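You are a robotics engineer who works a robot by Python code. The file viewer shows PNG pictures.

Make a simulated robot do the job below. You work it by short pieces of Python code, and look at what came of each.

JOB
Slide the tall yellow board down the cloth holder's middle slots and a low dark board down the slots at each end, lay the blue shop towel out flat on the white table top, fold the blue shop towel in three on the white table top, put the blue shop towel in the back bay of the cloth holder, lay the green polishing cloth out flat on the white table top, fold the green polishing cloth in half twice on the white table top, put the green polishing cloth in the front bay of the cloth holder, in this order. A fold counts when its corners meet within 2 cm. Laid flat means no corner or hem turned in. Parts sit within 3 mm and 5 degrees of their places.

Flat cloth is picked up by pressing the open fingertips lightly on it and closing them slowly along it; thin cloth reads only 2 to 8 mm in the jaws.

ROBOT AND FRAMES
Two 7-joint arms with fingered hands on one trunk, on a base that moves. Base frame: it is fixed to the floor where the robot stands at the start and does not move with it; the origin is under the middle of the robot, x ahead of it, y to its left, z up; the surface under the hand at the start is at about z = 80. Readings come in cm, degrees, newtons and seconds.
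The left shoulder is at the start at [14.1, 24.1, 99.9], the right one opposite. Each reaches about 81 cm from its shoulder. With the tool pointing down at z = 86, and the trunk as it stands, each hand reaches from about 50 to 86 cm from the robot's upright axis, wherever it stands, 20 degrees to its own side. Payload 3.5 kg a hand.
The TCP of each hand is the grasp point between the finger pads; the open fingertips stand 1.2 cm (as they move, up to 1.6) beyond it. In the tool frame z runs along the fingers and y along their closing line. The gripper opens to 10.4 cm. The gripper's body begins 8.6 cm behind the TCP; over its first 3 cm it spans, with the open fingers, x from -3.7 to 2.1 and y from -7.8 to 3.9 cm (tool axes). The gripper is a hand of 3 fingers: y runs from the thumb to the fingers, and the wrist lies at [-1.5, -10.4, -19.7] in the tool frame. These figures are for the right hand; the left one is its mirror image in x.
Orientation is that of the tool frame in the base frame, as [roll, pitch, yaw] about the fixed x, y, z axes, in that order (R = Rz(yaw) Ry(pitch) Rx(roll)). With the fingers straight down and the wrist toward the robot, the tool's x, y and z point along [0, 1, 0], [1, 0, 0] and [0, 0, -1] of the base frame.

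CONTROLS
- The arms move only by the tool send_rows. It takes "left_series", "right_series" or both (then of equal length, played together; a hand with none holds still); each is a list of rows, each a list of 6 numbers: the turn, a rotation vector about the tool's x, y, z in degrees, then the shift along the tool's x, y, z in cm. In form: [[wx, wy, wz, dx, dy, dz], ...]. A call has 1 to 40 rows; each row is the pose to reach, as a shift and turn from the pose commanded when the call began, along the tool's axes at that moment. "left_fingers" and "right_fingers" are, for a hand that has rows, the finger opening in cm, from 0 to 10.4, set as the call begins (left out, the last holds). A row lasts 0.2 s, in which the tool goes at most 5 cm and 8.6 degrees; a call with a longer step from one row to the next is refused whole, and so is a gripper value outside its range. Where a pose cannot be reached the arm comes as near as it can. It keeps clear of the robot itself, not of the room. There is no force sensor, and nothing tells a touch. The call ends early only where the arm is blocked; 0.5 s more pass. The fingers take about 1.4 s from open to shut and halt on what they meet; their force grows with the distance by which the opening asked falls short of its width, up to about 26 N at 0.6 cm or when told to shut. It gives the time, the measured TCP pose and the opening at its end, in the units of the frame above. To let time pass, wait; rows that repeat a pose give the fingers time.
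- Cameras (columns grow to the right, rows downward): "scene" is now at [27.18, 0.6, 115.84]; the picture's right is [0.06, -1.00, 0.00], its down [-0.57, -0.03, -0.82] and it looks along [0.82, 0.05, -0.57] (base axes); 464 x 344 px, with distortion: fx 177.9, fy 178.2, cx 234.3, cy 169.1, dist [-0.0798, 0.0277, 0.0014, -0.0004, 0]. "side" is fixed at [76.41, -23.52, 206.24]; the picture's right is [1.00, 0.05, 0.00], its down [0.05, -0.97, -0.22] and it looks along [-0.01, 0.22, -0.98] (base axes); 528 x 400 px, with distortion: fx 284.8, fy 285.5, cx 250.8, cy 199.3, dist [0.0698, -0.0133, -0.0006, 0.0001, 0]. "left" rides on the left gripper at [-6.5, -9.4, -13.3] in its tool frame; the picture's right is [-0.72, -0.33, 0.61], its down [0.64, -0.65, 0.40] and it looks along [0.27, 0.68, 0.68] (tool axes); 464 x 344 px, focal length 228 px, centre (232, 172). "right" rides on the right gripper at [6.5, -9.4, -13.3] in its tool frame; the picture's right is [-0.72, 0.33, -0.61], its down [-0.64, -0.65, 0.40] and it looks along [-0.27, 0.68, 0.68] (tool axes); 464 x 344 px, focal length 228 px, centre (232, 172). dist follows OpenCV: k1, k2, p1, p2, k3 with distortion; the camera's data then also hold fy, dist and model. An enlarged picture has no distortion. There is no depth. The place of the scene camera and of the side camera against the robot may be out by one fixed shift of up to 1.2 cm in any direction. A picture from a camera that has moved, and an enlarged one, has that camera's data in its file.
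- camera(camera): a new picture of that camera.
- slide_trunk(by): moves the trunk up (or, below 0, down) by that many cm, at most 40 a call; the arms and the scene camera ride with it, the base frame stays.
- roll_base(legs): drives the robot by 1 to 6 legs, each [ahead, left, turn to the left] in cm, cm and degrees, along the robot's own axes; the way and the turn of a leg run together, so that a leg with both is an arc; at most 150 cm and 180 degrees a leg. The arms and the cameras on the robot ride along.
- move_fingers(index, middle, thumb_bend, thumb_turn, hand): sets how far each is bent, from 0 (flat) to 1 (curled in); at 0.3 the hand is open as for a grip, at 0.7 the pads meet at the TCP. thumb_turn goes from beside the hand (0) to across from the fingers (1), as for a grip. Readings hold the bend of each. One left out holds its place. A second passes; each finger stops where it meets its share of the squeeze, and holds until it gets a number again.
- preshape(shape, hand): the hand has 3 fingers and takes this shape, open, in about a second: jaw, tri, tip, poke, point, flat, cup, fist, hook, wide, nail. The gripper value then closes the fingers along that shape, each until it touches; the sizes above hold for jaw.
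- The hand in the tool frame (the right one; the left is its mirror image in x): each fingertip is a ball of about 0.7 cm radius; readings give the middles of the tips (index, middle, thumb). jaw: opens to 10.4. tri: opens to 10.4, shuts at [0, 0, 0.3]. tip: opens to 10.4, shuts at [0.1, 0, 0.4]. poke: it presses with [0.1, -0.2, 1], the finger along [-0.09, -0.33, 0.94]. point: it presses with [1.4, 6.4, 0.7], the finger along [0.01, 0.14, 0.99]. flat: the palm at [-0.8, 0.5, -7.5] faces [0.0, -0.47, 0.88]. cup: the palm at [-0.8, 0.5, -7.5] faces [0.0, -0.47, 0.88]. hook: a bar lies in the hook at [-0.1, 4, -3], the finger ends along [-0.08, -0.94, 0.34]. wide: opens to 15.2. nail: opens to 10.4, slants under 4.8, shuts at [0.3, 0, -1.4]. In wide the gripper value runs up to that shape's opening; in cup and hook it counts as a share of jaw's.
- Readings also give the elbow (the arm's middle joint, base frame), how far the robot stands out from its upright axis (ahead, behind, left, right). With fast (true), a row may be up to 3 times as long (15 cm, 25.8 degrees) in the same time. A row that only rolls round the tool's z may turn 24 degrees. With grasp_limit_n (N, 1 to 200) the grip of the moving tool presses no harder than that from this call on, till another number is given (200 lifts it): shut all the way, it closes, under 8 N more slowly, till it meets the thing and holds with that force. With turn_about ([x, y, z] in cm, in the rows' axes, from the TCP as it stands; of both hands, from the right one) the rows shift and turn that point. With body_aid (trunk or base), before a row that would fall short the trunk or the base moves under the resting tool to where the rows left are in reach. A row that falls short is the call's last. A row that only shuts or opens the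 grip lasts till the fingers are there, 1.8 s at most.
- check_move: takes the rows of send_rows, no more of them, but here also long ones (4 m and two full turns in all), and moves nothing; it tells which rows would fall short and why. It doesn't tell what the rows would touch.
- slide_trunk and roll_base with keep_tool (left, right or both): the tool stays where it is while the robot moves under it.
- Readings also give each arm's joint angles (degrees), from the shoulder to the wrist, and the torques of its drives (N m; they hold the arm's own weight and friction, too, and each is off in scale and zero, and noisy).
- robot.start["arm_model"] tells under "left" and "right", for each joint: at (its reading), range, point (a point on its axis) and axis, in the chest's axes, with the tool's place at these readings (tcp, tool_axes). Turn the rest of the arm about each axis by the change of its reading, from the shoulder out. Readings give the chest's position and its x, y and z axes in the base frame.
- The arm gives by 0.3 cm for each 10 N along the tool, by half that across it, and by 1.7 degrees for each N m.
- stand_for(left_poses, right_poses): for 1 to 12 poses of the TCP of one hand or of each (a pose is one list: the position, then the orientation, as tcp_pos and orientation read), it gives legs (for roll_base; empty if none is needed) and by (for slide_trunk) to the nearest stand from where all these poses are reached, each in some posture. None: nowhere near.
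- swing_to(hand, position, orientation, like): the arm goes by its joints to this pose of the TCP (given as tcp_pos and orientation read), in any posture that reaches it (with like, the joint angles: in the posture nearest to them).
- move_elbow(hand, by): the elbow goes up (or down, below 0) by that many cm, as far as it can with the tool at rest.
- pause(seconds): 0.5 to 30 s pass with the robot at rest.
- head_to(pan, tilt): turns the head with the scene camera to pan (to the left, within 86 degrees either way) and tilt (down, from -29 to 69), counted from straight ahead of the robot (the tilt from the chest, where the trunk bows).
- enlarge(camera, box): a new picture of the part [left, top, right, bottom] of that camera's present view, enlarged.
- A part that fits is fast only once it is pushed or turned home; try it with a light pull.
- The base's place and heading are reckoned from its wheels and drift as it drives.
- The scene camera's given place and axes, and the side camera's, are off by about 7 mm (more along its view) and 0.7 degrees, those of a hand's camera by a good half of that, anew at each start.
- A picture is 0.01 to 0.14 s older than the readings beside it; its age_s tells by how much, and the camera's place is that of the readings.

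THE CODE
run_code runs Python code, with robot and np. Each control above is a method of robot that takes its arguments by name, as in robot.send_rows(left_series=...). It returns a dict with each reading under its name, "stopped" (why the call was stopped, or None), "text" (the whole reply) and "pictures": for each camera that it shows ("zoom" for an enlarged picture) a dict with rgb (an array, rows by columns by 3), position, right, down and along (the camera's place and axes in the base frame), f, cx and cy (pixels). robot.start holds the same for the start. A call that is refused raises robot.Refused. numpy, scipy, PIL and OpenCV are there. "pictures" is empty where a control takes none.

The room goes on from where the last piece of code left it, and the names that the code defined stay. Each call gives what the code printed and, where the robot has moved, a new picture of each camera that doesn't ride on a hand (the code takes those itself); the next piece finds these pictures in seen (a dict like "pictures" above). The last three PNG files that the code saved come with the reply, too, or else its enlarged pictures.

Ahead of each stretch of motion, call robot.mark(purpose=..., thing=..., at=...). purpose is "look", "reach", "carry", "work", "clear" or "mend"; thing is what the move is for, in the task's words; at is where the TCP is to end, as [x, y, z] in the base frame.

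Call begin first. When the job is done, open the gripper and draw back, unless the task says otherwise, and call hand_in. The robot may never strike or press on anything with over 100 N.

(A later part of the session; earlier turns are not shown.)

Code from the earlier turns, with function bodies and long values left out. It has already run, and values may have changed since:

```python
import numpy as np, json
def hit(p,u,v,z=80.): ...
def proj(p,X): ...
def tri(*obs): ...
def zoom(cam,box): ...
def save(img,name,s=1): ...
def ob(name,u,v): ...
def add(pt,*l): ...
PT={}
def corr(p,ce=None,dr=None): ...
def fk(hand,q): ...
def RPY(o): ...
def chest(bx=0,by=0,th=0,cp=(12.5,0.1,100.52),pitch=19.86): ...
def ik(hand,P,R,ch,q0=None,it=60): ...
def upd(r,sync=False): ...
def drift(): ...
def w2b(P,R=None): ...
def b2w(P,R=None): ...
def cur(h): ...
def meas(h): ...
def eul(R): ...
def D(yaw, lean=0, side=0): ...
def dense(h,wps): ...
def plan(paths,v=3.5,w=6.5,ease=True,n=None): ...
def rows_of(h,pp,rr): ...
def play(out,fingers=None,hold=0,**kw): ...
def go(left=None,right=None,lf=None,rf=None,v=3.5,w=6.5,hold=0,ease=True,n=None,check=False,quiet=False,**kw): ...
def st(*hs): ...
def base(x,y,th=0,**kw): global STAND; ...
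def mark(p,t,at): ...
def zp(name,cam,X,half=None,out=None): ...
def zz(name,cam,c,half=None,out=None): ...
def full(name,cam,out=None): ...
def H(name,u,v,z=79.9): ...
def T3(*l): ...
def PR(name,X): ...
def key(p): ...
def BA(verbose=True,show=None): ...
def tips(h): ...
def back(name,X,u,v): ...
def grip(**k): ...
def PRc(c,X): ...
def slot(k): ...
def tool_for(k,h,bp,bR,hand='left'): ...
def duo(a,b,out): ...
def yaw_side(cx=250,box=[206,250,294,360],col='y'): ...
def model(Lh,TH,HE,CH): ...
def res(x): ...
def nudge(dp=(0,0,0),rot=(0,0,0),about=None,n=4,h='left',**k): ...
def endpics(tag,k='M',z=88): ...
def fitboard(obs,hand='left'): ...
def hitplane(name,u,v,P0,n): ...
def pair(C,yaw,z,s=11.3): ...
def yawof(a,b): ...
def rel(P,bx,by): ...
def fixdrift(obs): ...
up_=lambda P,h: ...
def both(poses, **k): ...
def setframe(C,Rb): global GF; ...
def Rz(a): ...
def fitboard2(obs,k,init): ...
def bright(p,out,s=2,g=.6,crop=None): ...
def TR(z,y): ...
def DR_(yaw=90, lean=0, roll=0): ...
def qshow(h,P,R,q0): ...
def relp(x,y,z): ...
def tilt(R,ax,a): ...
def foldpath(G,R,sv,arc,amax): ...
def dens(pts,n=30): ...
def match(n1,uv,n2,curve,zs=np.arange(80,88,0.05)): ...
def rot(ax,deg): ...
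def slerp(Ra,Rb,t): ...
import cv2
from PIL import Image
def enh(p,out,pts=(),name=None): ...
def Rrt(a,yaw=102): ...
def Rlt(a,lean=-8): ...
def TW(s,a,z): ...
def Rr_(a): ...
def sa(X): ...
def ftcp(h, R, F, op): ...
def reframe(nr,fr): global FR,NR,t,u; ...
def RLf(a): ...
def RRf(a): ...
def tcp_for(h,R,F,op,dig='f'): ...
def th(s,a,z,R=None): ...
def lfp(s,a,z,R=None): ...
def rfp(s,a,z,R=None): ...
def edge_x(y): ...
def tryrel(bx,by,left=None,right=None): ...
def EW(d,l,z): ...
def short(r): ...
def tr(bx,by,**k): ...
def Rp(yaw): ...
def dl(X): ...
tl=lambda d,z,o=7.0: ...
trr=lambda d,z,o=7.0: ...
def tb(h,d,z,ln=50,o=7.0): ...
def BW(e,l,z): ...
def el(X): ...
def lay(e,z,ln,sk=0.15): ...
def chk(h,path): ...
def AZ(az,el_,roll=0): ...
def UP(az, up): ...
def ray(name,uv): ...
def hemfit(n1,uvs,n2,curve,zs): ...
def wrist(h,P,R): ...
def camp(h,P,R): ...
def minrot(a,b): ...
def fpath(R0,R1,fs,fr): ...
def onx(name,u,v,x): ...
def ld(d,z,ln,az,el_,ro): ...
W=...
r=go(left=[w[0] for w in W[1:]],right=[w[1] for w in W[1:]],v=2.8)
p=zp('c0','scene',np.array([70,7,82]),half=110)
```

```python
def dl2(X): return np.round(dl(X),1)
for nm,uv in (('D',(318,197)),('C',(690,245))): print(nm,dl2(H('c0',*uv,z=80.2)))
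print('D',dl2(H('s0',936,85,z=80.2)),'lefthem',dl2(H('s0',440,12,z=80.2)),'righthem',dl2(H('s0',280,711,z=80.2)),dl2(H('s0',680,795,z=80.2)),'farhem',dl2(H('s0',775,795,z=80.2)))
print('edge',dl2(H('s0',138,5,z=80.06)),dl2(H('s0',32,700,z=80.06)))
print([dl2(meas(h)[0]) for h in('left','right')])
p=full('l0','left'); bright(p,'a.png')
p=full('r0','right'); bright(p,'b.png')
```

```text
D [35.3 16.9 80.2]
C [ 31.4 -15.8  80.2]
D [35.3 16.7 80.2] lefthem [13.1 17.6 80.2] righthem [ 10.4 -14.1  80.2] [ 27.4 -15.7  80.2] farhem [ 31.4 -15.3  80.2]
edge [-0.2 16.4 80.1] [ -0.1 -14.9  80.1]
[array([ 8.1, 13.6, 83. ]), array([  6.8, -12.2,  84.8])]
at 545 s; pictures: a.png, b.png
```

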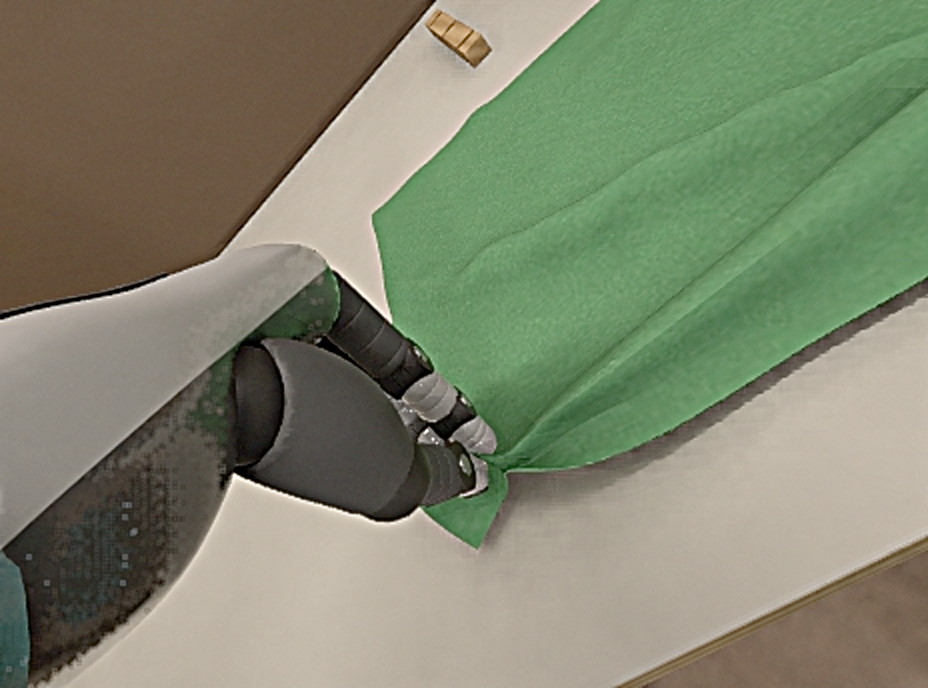

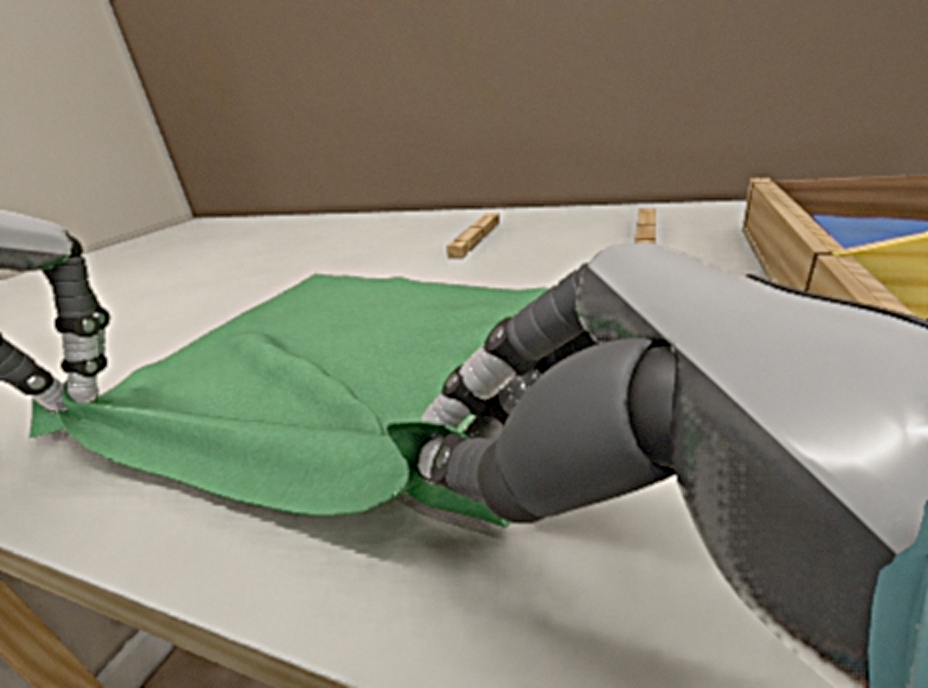

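```python
Ef=((EW(4.9,14.6,81.3),D(87,-2)),(EW(1.3,-11.9,82.6),AZ(80,40)@RPY([0,0,-20])))
mark('carry','green polishing cloth',Ef[0][0])
pl0,pr0=meas('left'),meas('right')
r=base(-2,3,keep_tool='both'); print(r['stopped']); st()
print(meas('left')[0]-pl0[0],meas('right')[0]-pr0[0])
for k,o in (('LF','a.png'),('LM','b.png'),('K1','c.png')):
    p=zp('m'+k,'scene',PT[k],half=20); 
    im=cv2.resize(p['rgb'],None,fx=2,fy=2,interpolation=cv2.INTER_CUBIC); im=(255*(im/255.)**.7).astype(np.uint8)
    u,v=np.array(PR('m'+k,PT[k])).ravel()[:2]; print(k,u,v); cv2.circle(im,(int(u),int(v)),4,(0,255,255),-1); Image.fromarray(im).save(o)
```

```text
base [-3.04, 3.15, 0.1] chest [9.42, 3.6, 100.95]
None
left t 548.0 [62.97 21.34 83.  ] [178.1    0.1   88.19] err [0. 0. 0.] [0. 0. 0.] w 0.0 q [105  46 -80 106  55 -78  61] elb [34. 47. 99.]
right t 548.0 [59.84 -4.27 84.71] [161.1  -50.3  100.19] err [0. 0. 0.] [0. 0. 0.] w 0.23 q [ 98  52 -89 117  24 -31 117] elb [ 32. -42.  96.]
[0.04 0.29 0.02] [-0.03  0.37 -0.08]
LF 448.3856064326146 343.16671166189553
LM 466.48038684835615 354.89643854036103
K1 475.82575279281485 353.60635156261515
at 548 s; pictures: scene, side, a.png, b.png, c.png
```

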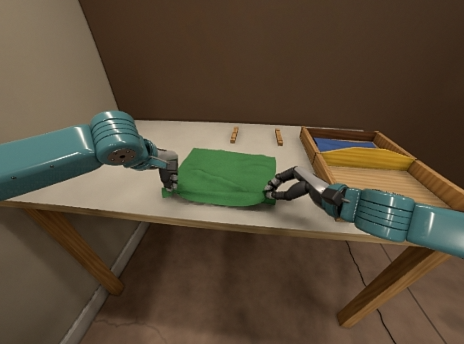

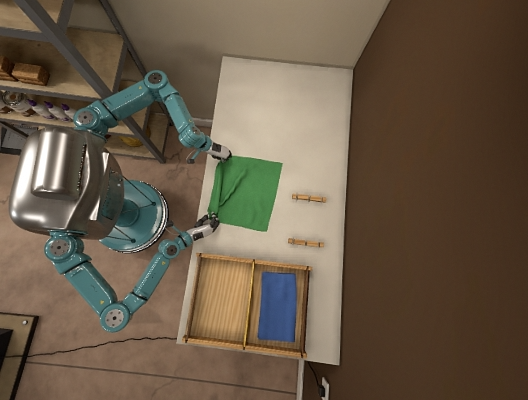

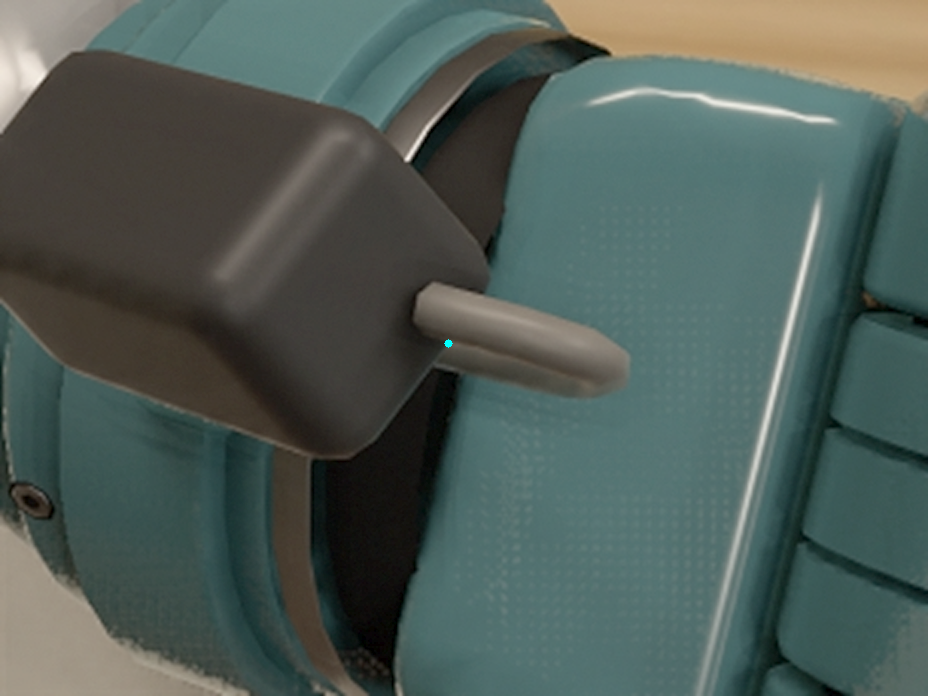

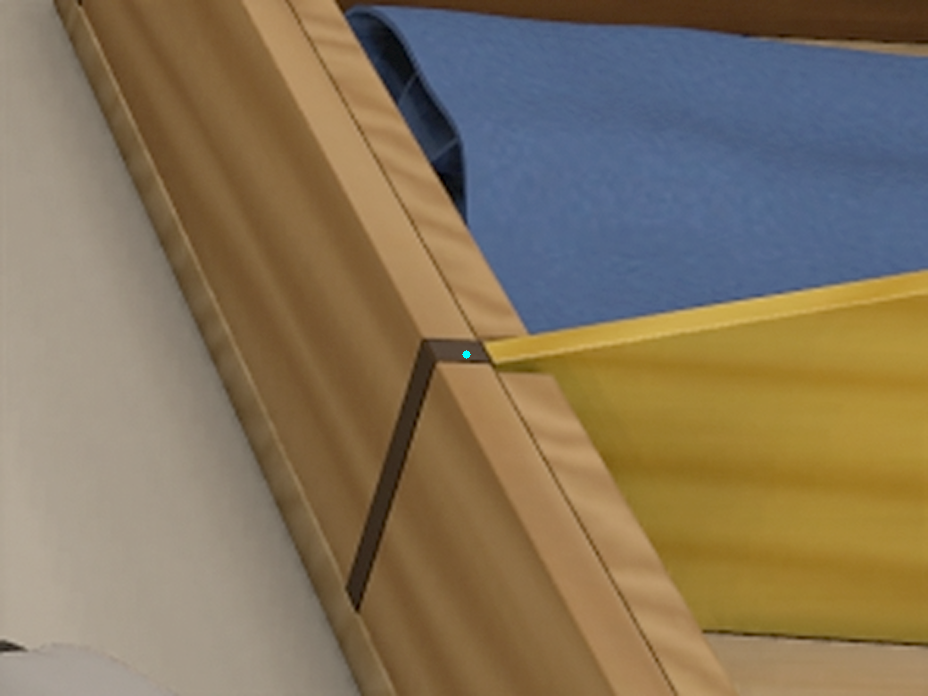

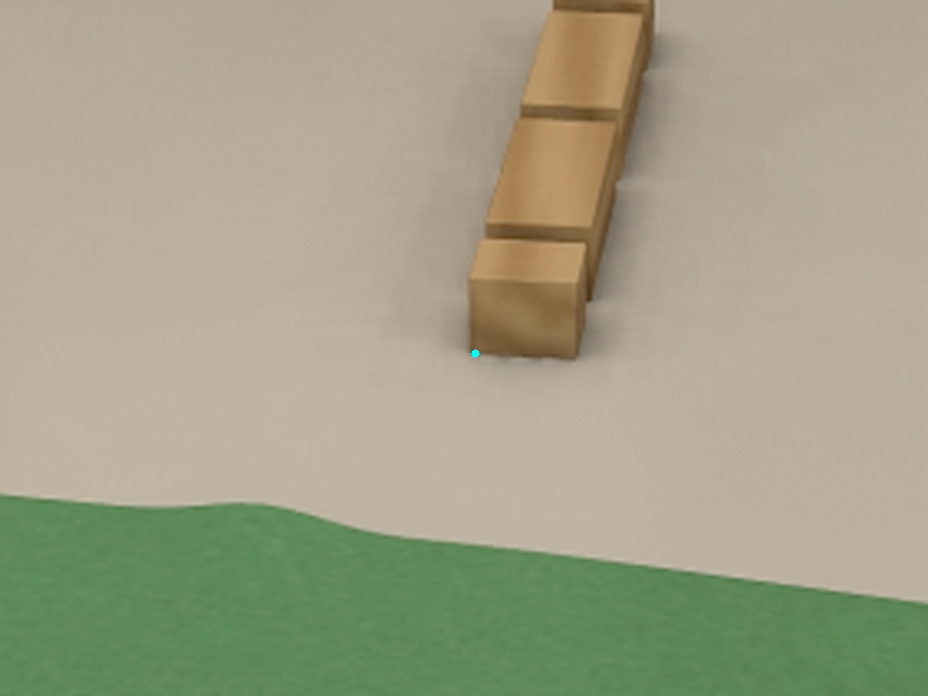

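```python
fixdrift([('LM','mLM',459,351),('K1','mK1',471,353),('K2','mK1',577,358)])
r=go(left=[(EW(5.9,14.2,82.2),D(87,0)),Ef[0]],right=[(EW(3.0,-12.0,83.8),AZ(78,39)@RPY([0,0,-18])),Ef[1]],v=1.4); print(r['stopped'])
p=zp('s0','side',np.array([70,9,81]),half=54); bright(p,'a.png')
p=zp('c0','scene',np.array([66,8,82]),half=85); bright(p,'b.png')
p=full('r0','right'); bright(p,'c.png')
```

```text
drift [ 0.82 -1.86 -1.32] [ 0.7  0.3 -0.2 -0.6 -0.7 -0.7 -0.1 -0.  -0.1]
left t 549.5 [59.76 22.18 81.59] [-178.1     0.1    87.18] err [-0.03 -0.06  0.29] [-0.1  -0.09  0.18] w 0.0 q [103  49 -79 111  58 -79  61] elb [33. 48. 98.]
right t 549.5 [54.41 -4.   82.49] [157.9  -45.9  109.58] err [-0.03 -0.04 -0.11] [-0.15  0.    0.11] w 0.22 q [ 93  56 -90 125  19 -29 112] elb [ 29. -44.  95.]
None
at 550 s; pictures: scene, side, a.png, b.png, c.png
```

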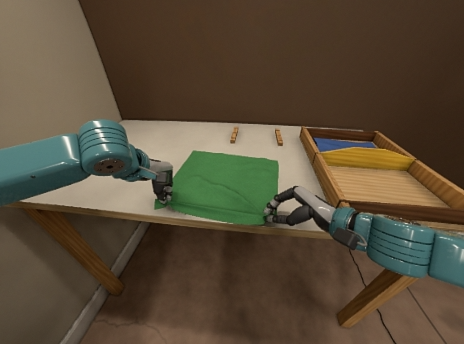

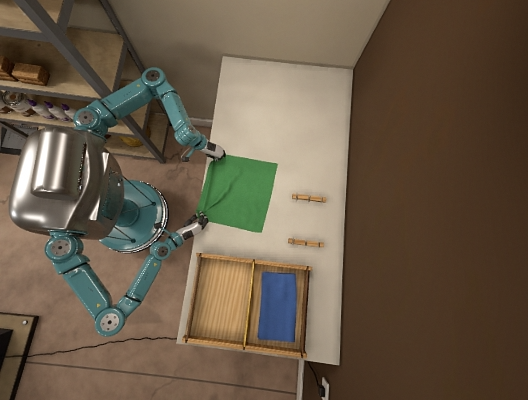

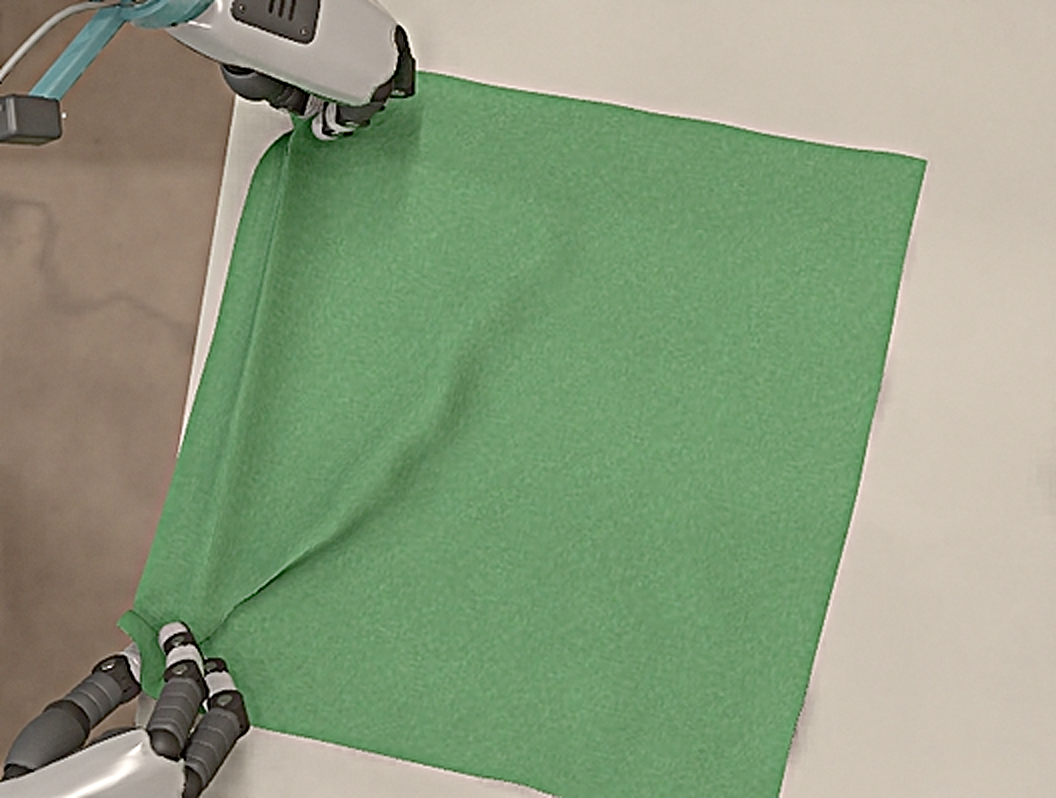

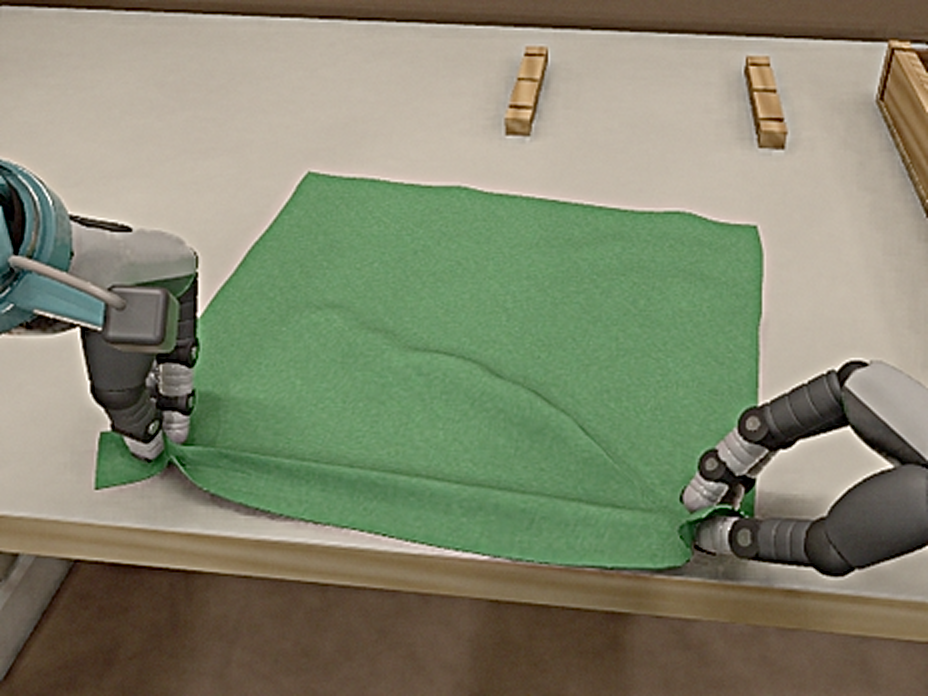

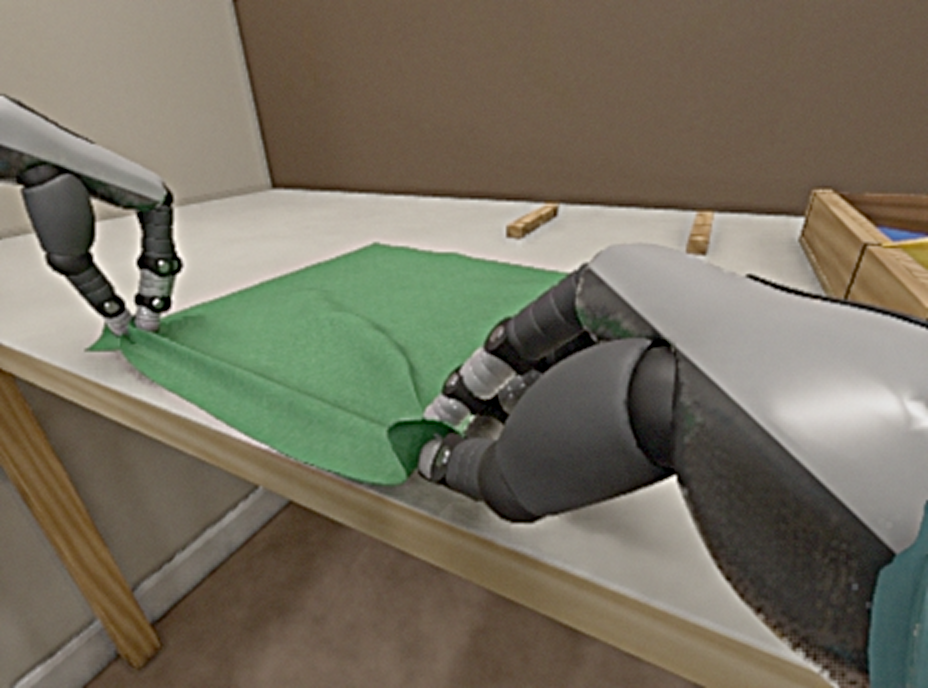

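```python
mark('clear','green polishing cloth',Ef[0][0]+[0,0,5])
r=go(left=[(Ef[0][0]+[0,0,.2],Ef[0][1])],right=[(Ef[1][0]+[-.3,-.5,0.1],Ef[1][1])],lf=5,rf=5,n=4,ease=False,quiet=True)
r=go(left=[(Ef[0][0]+[0.3,0,3],Ef[0][1]),(EW(7,13,87),D(86.2,0))],right=[(Ef[1][0]+[-.6,-3.8,1.0],Ef[1][1]),(EW(3.5,-16,88),slerp(Ef[1][1],D(86.2),.35))],v=2.2); print(r['stopped'])
p=zp('s0','side',np.array([70,9,81]),half=58); bright(p,'a.png')
p=zp('c0','scene',np.array([66,8,82]),half=85); bright(p,'b.png')
p=full('r0','right'); bright(p,'c.png')
```

```text
left t 552.5 [61.81 20.28 86.82] [-179.7    -0.1    86.28] err [ 0.03 -0.23 -0.18] [0.12 0.29 0.08] w 5.04 q [109  44 -77 106  62 -82  58] elb [ 35.  47. 101.]
right t 552.5 [56.39 -8.23 88.05] [169.   -30.7   97.98] err [ 0.03 -0.04  0.05] [-0.16 -0.19  0.06] w 4.82 q [ 123   55 -102  124   55  -44   92] elb [ 30. -43. 104.]
None
at 553 s; pictures: scene, side, a.png, b.png, c.png
```

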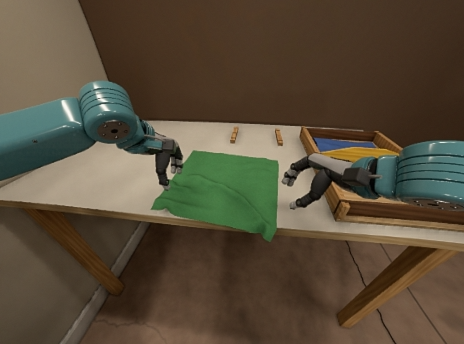

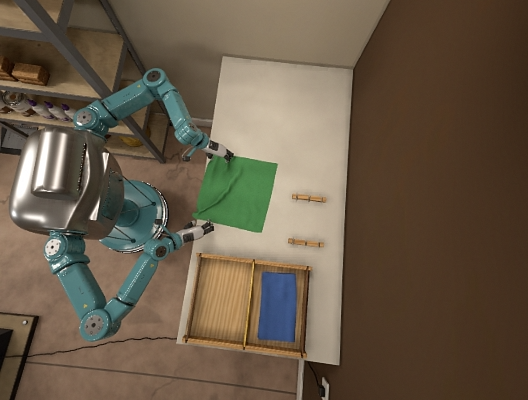

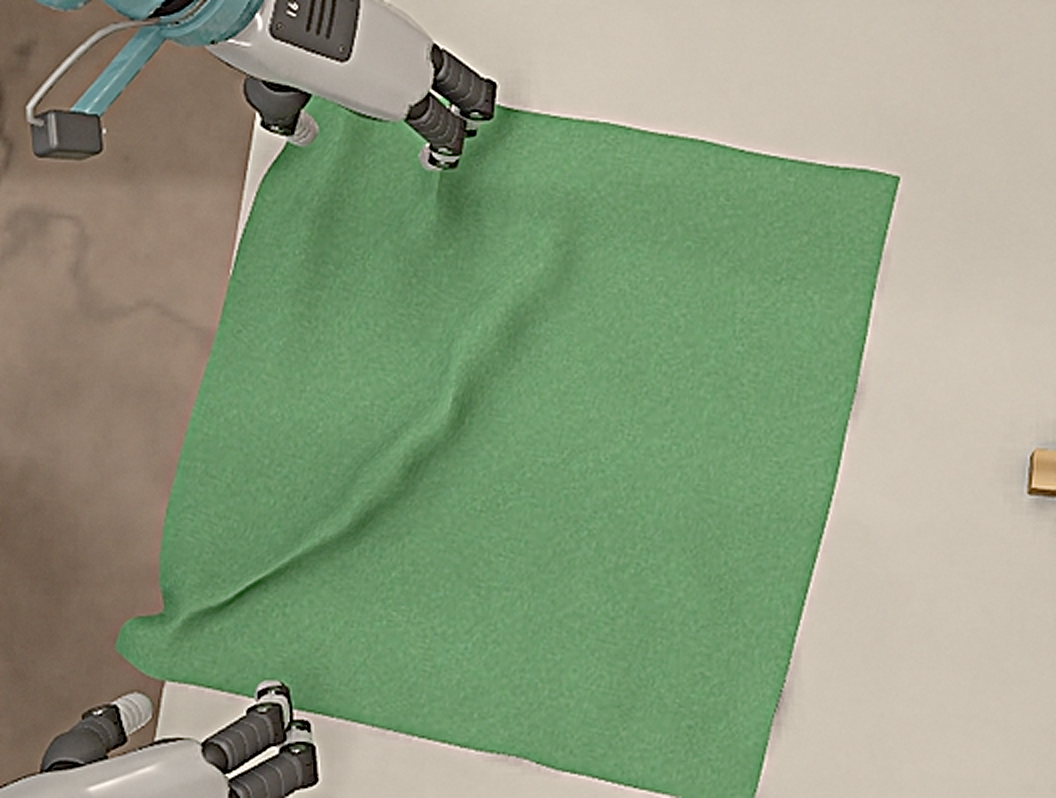

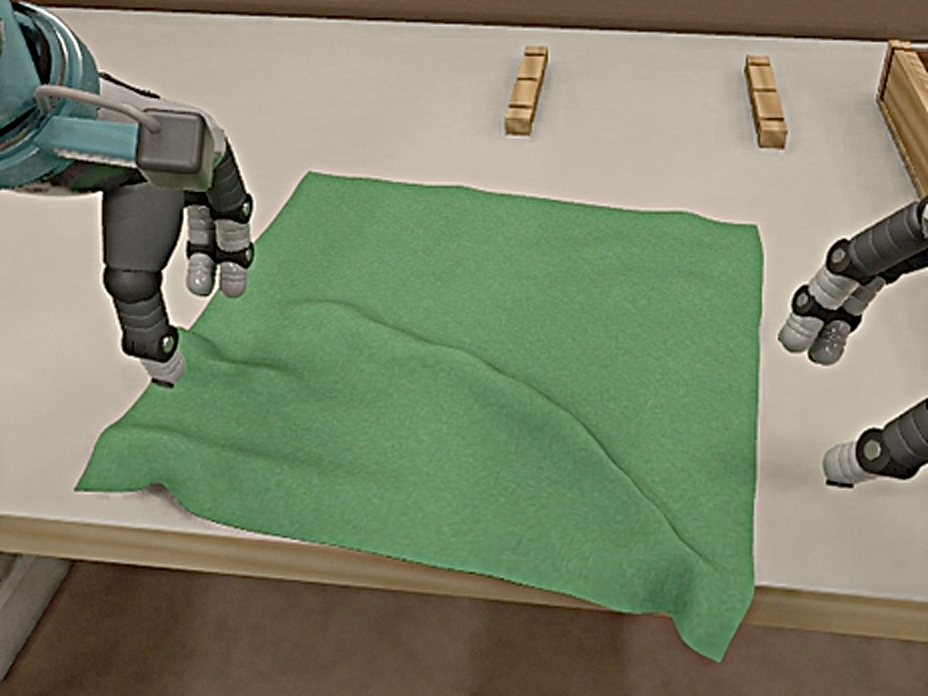

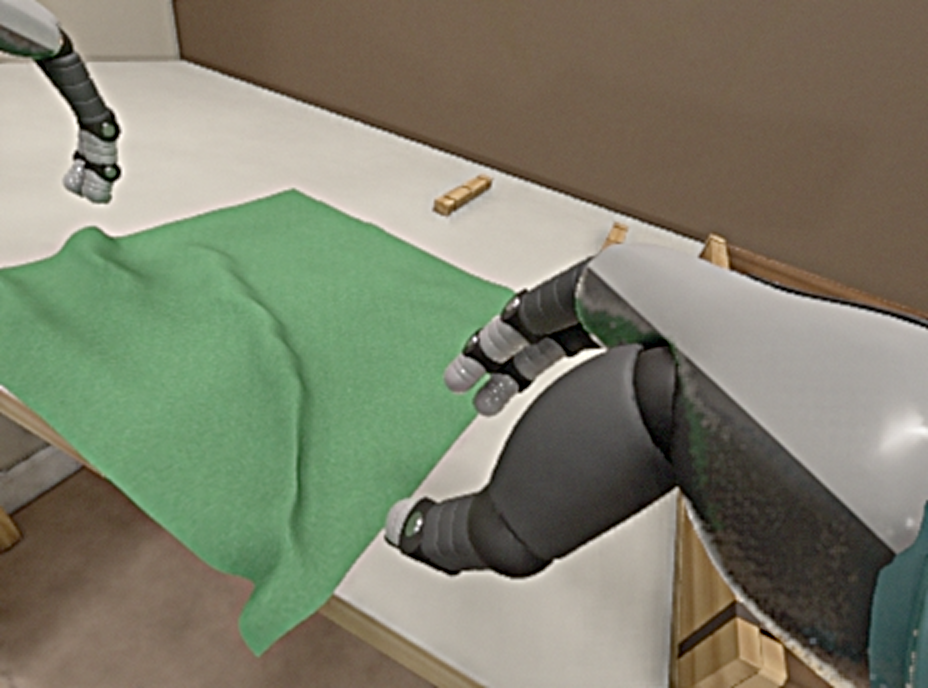

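```python
for nm,uv,z in (('A',(76,490),80.2),('C',(757,226),80.2),('D',(309,172),80.2),('hem',(230,527),80.2),('hem',(600,603),80),('rh',(755,560),80.2)): print(nm,dl2(H('c0',*uv,z=z)))
X,res=T3(('c0',720,660),('r0',260,656)); print('B',dl2(X),res)
X,res=T3(('c0',309,172),('r0',294,190)); print('D',dl2(X),res)
print('bump',dl2(H('c0',182,328,z=81.2)))
for uv in ((175,635),(330,545),(450,410),(540,280)): print('wr',dl2(H('s0',*uv,z=80.6)))
print(chk('right',[(EW(12,-13,86),D(86.2)),(EW(24,-12,83),D(86.2)),(EW(24,-12,81.1),D(86.2)),(EW(28,-13,81.1),D(86.2))]))
```

```text
A [ 1.6 18.1 80.2]
C [ 29.  -16.3  80.2]
D [33.  16.2 80.2]
hem [ 0.2 10.  80.2]
hem [-1.8 -7.  80. ]
rh [  1.  -13.7  80.2]
B [ -3.1 -12.2  78.5] [0.1574205147024602, 0.15742051470247118]
D [33.3 16.4 79.9] [0.1514738865842834, 0.15147388658429622]
bump [12.9 17.4 81.2]
wr [  0.1 -11.5  80.6]
wr [ 7.  -6.2 80.6]
wr [11.9  1.3 80.6]
wr [15.6  8.5 80.6]
right hand would fall short: row 12, 13 (row 12: the arm is stretched; short by 0.5 cm and 0.0 degrees; the last pose is in reach with the trunk moved by -10.0 cm; with body_aid the robot looks for a place from which the rows are
at 553 s; pictures: scene, side
```

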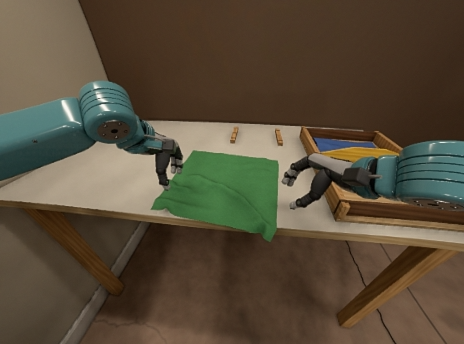

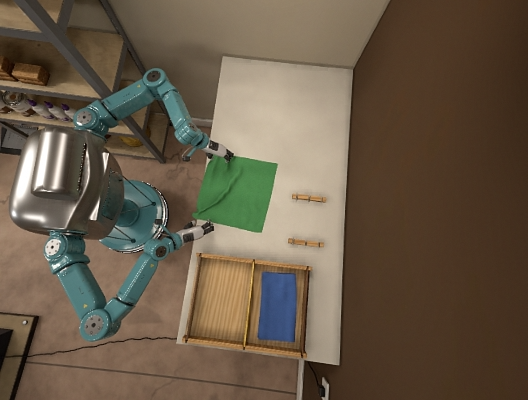

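```python
L0,L1=(EW(3.9,16.0,80.95),D(82)),(EW(2.8,16.5,80.95),D(88))
R0_,R1_=(EW(20.5,-12.3,81.05),D(80)),(EW(24.4,-11.7,81.05),D(87))
up=lambda w,h:(w[0]+[0,0,h],w[1])
print(chk('right',[up(R0_,3),R0_,R1_]))
mark('reach','green polishing cloth',R0_[0])
r=go(left=[(EW(5.5,14.5,85.5),D(85)),up(L0,2.2),L0],right=[(EW(13,-14,87),slerp(cur('right')[1],D(80),.65)),up(R0_,2.4),R0_],lf=1.5,rf=5,v=2.6); print(r['stopped'])
print(dl(tips('left')[0]),dl(tips('left')[1]),dl(tips('left')[2])); print([dl2(t) for t in tips('right')])
mark('work','green polishing cloth',R1_[0])
r=go(left=[L1],right=[R1_],v=.8); print(r['stopped'])
p=zp('s0','side',np.array([70,9,81]),half=58); bright(p,'a.png')
p=zp('c0','scene',np.array([66,8,82]),half=85); bright(p,'b.png')
p=full('r0','right'); bright(p,'c.png')
```

```text
every row is in reach
left t 554.9 [58.72 23.47 81.23] [179.8   -0.2   82.08] err [-0.17 -0.23  0.28] [ 0.17 -0.23  0.08] w 1.37 q [101  54 -79 115  57 -74  56] elb [31. 51. 98.]
right t 554.9 [73.53 -5.68 81.19] [179.8   -0.1   79.78] err [-0.05 -0.05  0.14] [ 0.06 -0.21 -0.22] w 4.82 q [ 119    7 -109   56   74  -62   67] elb [ 41. -22. 105.]
None
[ 5.1  15.06 80.9 ] [ 5.33 16.82 80.8 ] [ 2.25 15.89 80.92]
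[array([ 23.6, -12.2,  80.8]), array([ 23.5, -13.8,  80.8]), array([ 17.2, -12. ,  80.9])]
left t 556.6 [57.81 24.19 81.17] [179.7   -0.2   87.98] err [-0.01 -0.08  0.22] [ 0.19 -0.31 -0.02] w 1.08 q [100  55 -78 118  54 -78  63] elb [30. 51. 98.]
right t 556.6 [77.52 -5.43 81.08] [180.    -0.3   86.98] err [ 0.02 -0.14  0.03] [ 0.3  -0.02 -0.02] w 4.93 q [ 113   -2 -103   31   80  -57   42] elb [ 41. -16. 102.]
None
at 557 s; pictures: scene, side, a.png, b.png, c.png
```

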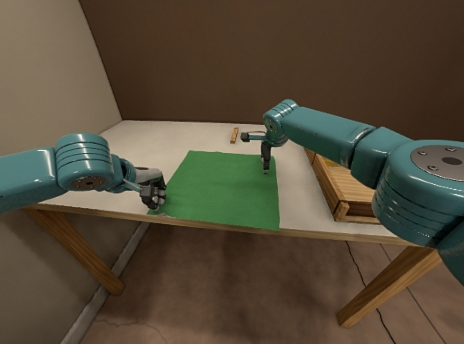

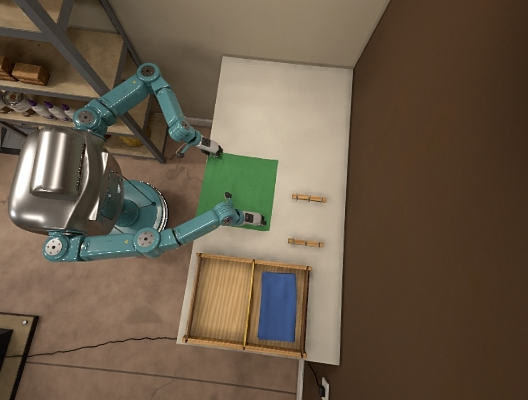

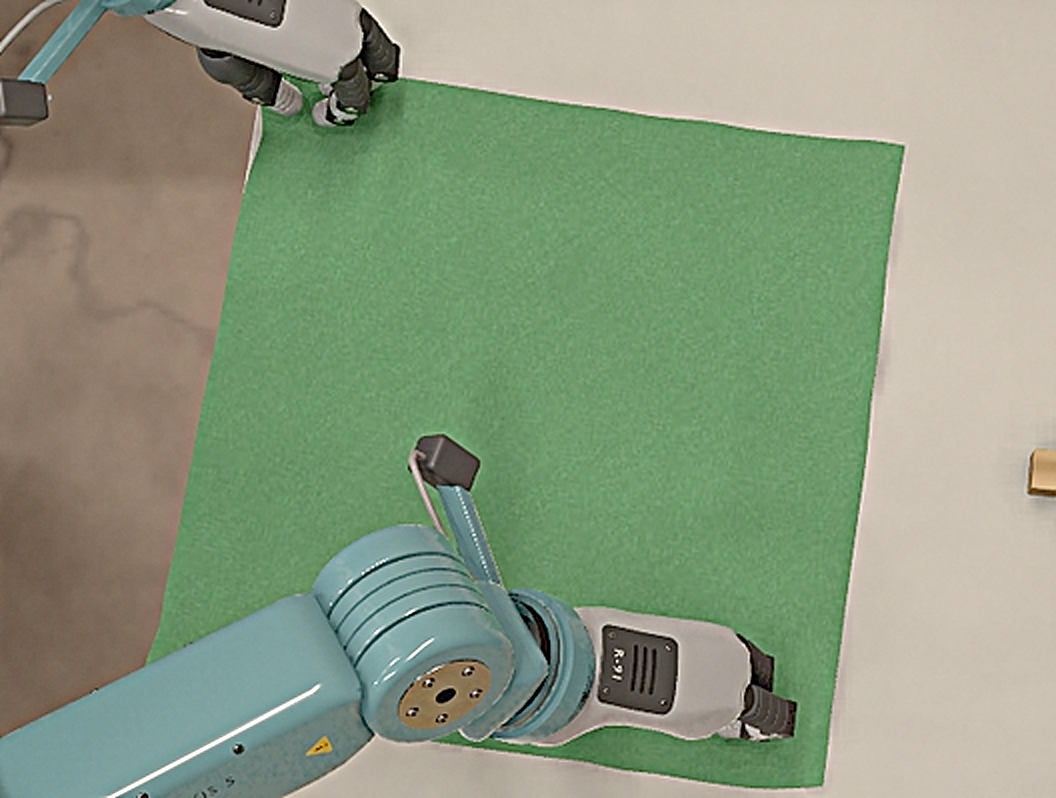

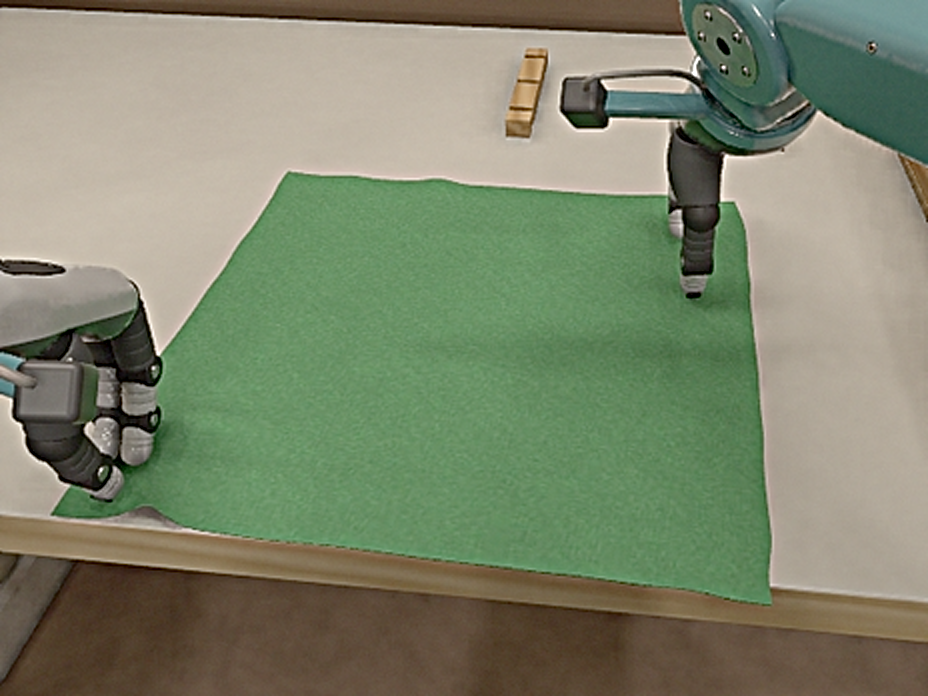

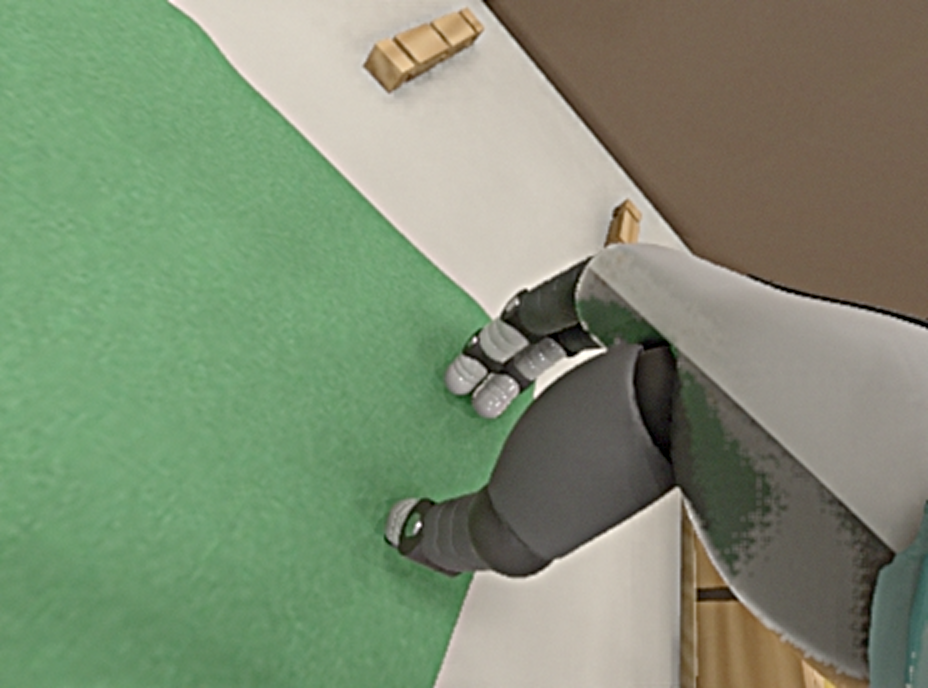

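```python
for nm,uv,z in (('A',(51,514),80.2),('B',(771,604),80.1),('C',(735,203),80.2),('D',(289,172),80.2)): print(nm,dl2(H('c0',*uv,z=z)))
L2=(EW(3.7,16.9,80.95),D(87.5)); R2=(EW(26.0,-11.7,81.05),D(88))
print(chk('right',[R2]))
r=go(left=[L2],right=[R2],v=.7,quiet=True); print(r['stopped'])
mark('clear','green polishing cloth',EW(8,-11,85))
r=go(left=[up(L2,2.5),(EW(7,15,85),D(86.2))],right=[(EW(25.3,-11.7,83.4),D(88)),(EW(9,-11.2,85),D(86.2))],v=3); print(r['stopped'])
p=zp('s0','side',np.array([70,9,81]),half=58); bright(p,'a.png')
p=zp('c0','scene',np.array([66,8,82]),half=85); bright(p,'b.png')
p=full('l0','left'); bright(p,'c.png')
```

```text
A [ 0.1 18.7 80.2]
B [ -1.2 -14.3  80.1]
C [ 32.2 -15.1  80.2]
D [33.2 17.9 80.2]
right hand would fall short: row 1 (row 1: the arm is stretched; short by 0.6 cm and 0.0 degrees; the last pose is in reach with the trunk moved by -5.0 cm; with body_aid the robot looks for a place from which the rows are in reac
None
left t 560.5 [61.96 22.45 84.87] [179.8    0.    86.48] err [ 0.05 -0.06 -0.13] [-0.01 -0.2   0.28] w 1.45 q [106  48 -77 107  60 -80  57] elb [33. 48. 99.]
right t 560.5 [61.74 -3.67 85.15] [179.8    0.    85.58] err [-0.43  0.1   0.15] [-0.01 -0.2  -0.62] w 5.01 q [123  21 -99  96  65 -78  82] elb [ 40. -28. 107.]
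None
at 561 s; pictures: scene, side, a.png, b.png, c.png
```

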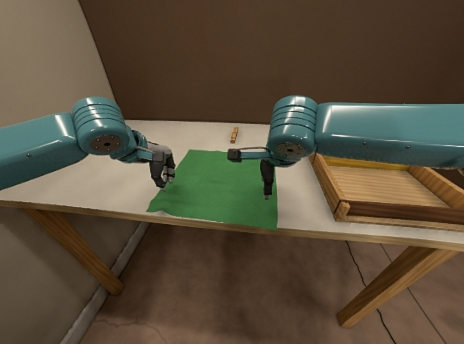

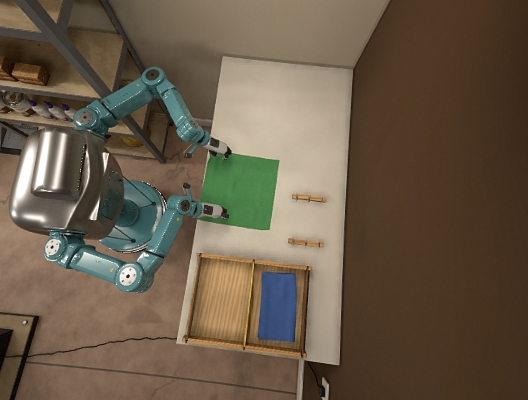

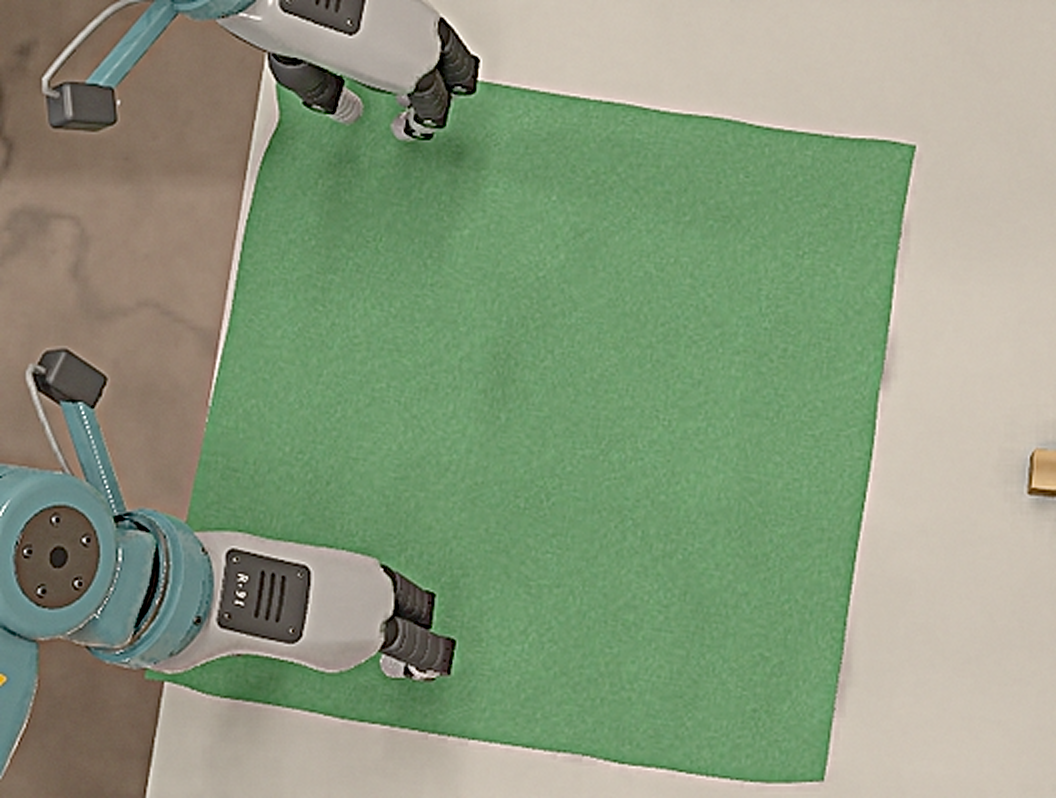

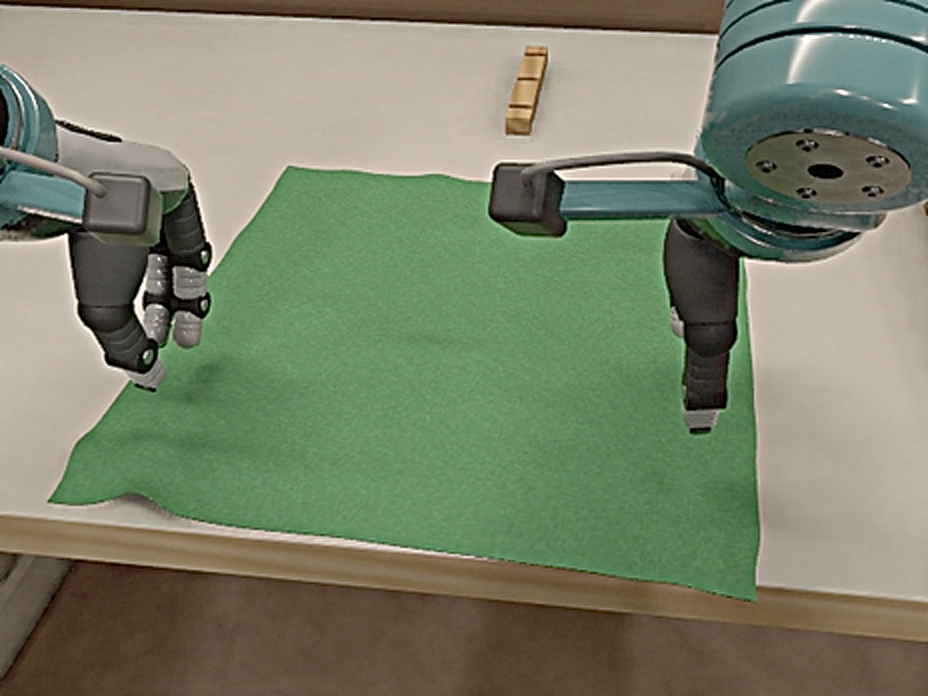

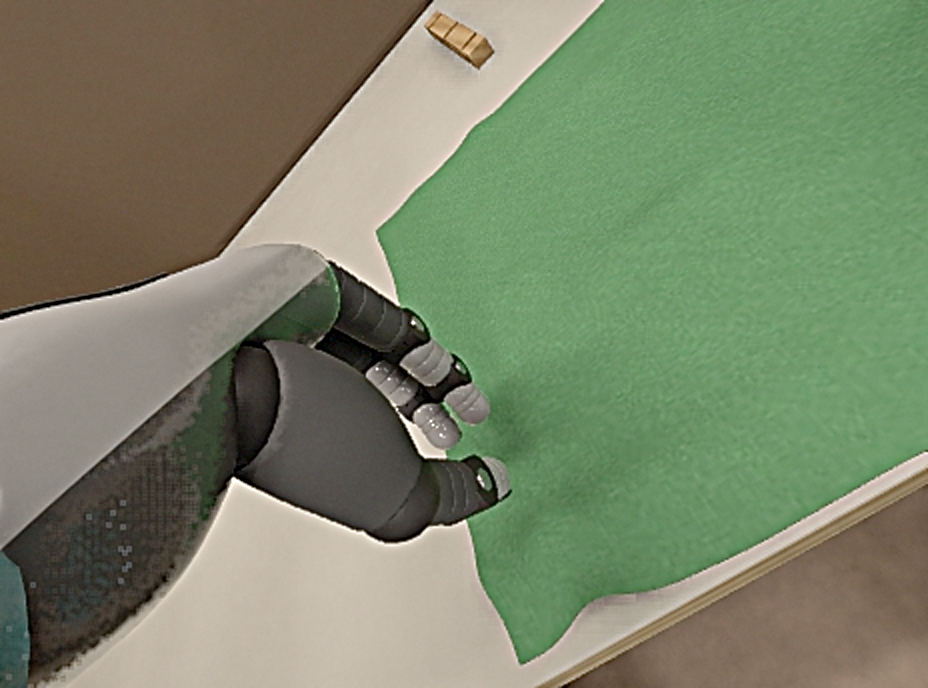

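```python
for nm,uv,z in (('A',(48,500),80.2),('B',(756,600),80.1),('D',(288,166),80.2)): print(nm,dl2(H('c0',*uv,z=z)))
print('C',dl2(H('s0',823,781,z=80.2)))
La,Lb=(EW(10,15.2,80.95),D(85.5)),(EW(10.3,15.3,80.95),D(88))
Ra,Rb=(EW(11,-11,81.05),D(85)),(EW(13.0,-11.2,81.05),D(87.8))
mark('work','green polishing cloth',Rb[0])
r=go(left=[up(La,1.6),La],right=[up(Ra,1.6),Ra],lf=5,v=1.8,quiet=True); print(r['stopped'])
r=go(left=[Lb],right=[Rb],v=.7); print(r['stopped'])
r=go(left=[up(Lb,3)],right=[up(Rb,3)],v=1.8,hold=2,quiet=True); print(r['stopped'])
p=zp('s0','side',np.array([70,9,81]),half=58); bright(p,'a.png')
p=zp('c0','scene',np.array([66,8,82]),half=85); bright(p,'b.png')
```

```text
A [ 0.9 19.1 80.2]
B [ -1.  -13.6  80.1]
D [33.7 18.1 80.2]
C [ 32.2 -14.9  80.2]
None
left t 563.0 [65.37 22.51 81.26] [179.8   -0.2   87.98] err [ 0.15 -0.07  0.31] [ 0.19 -0.21 -0.02] w 4.97 q [103  44 -80  98  56 -74  56] elb [35. 47. 98.]
right t 563.0 [65.48 -3.77 81.2 ] [179.9   -0.2   87.38] err [-0.68  0.27  0.15] [ 0.2  -0.11 -0.42] w 5.06 q [ 118   19 -101   86   63  -70   76] elb [ 40. -27. 104.]
None
None
at 565 s; pictures: scene, side, a.png, b.png
```

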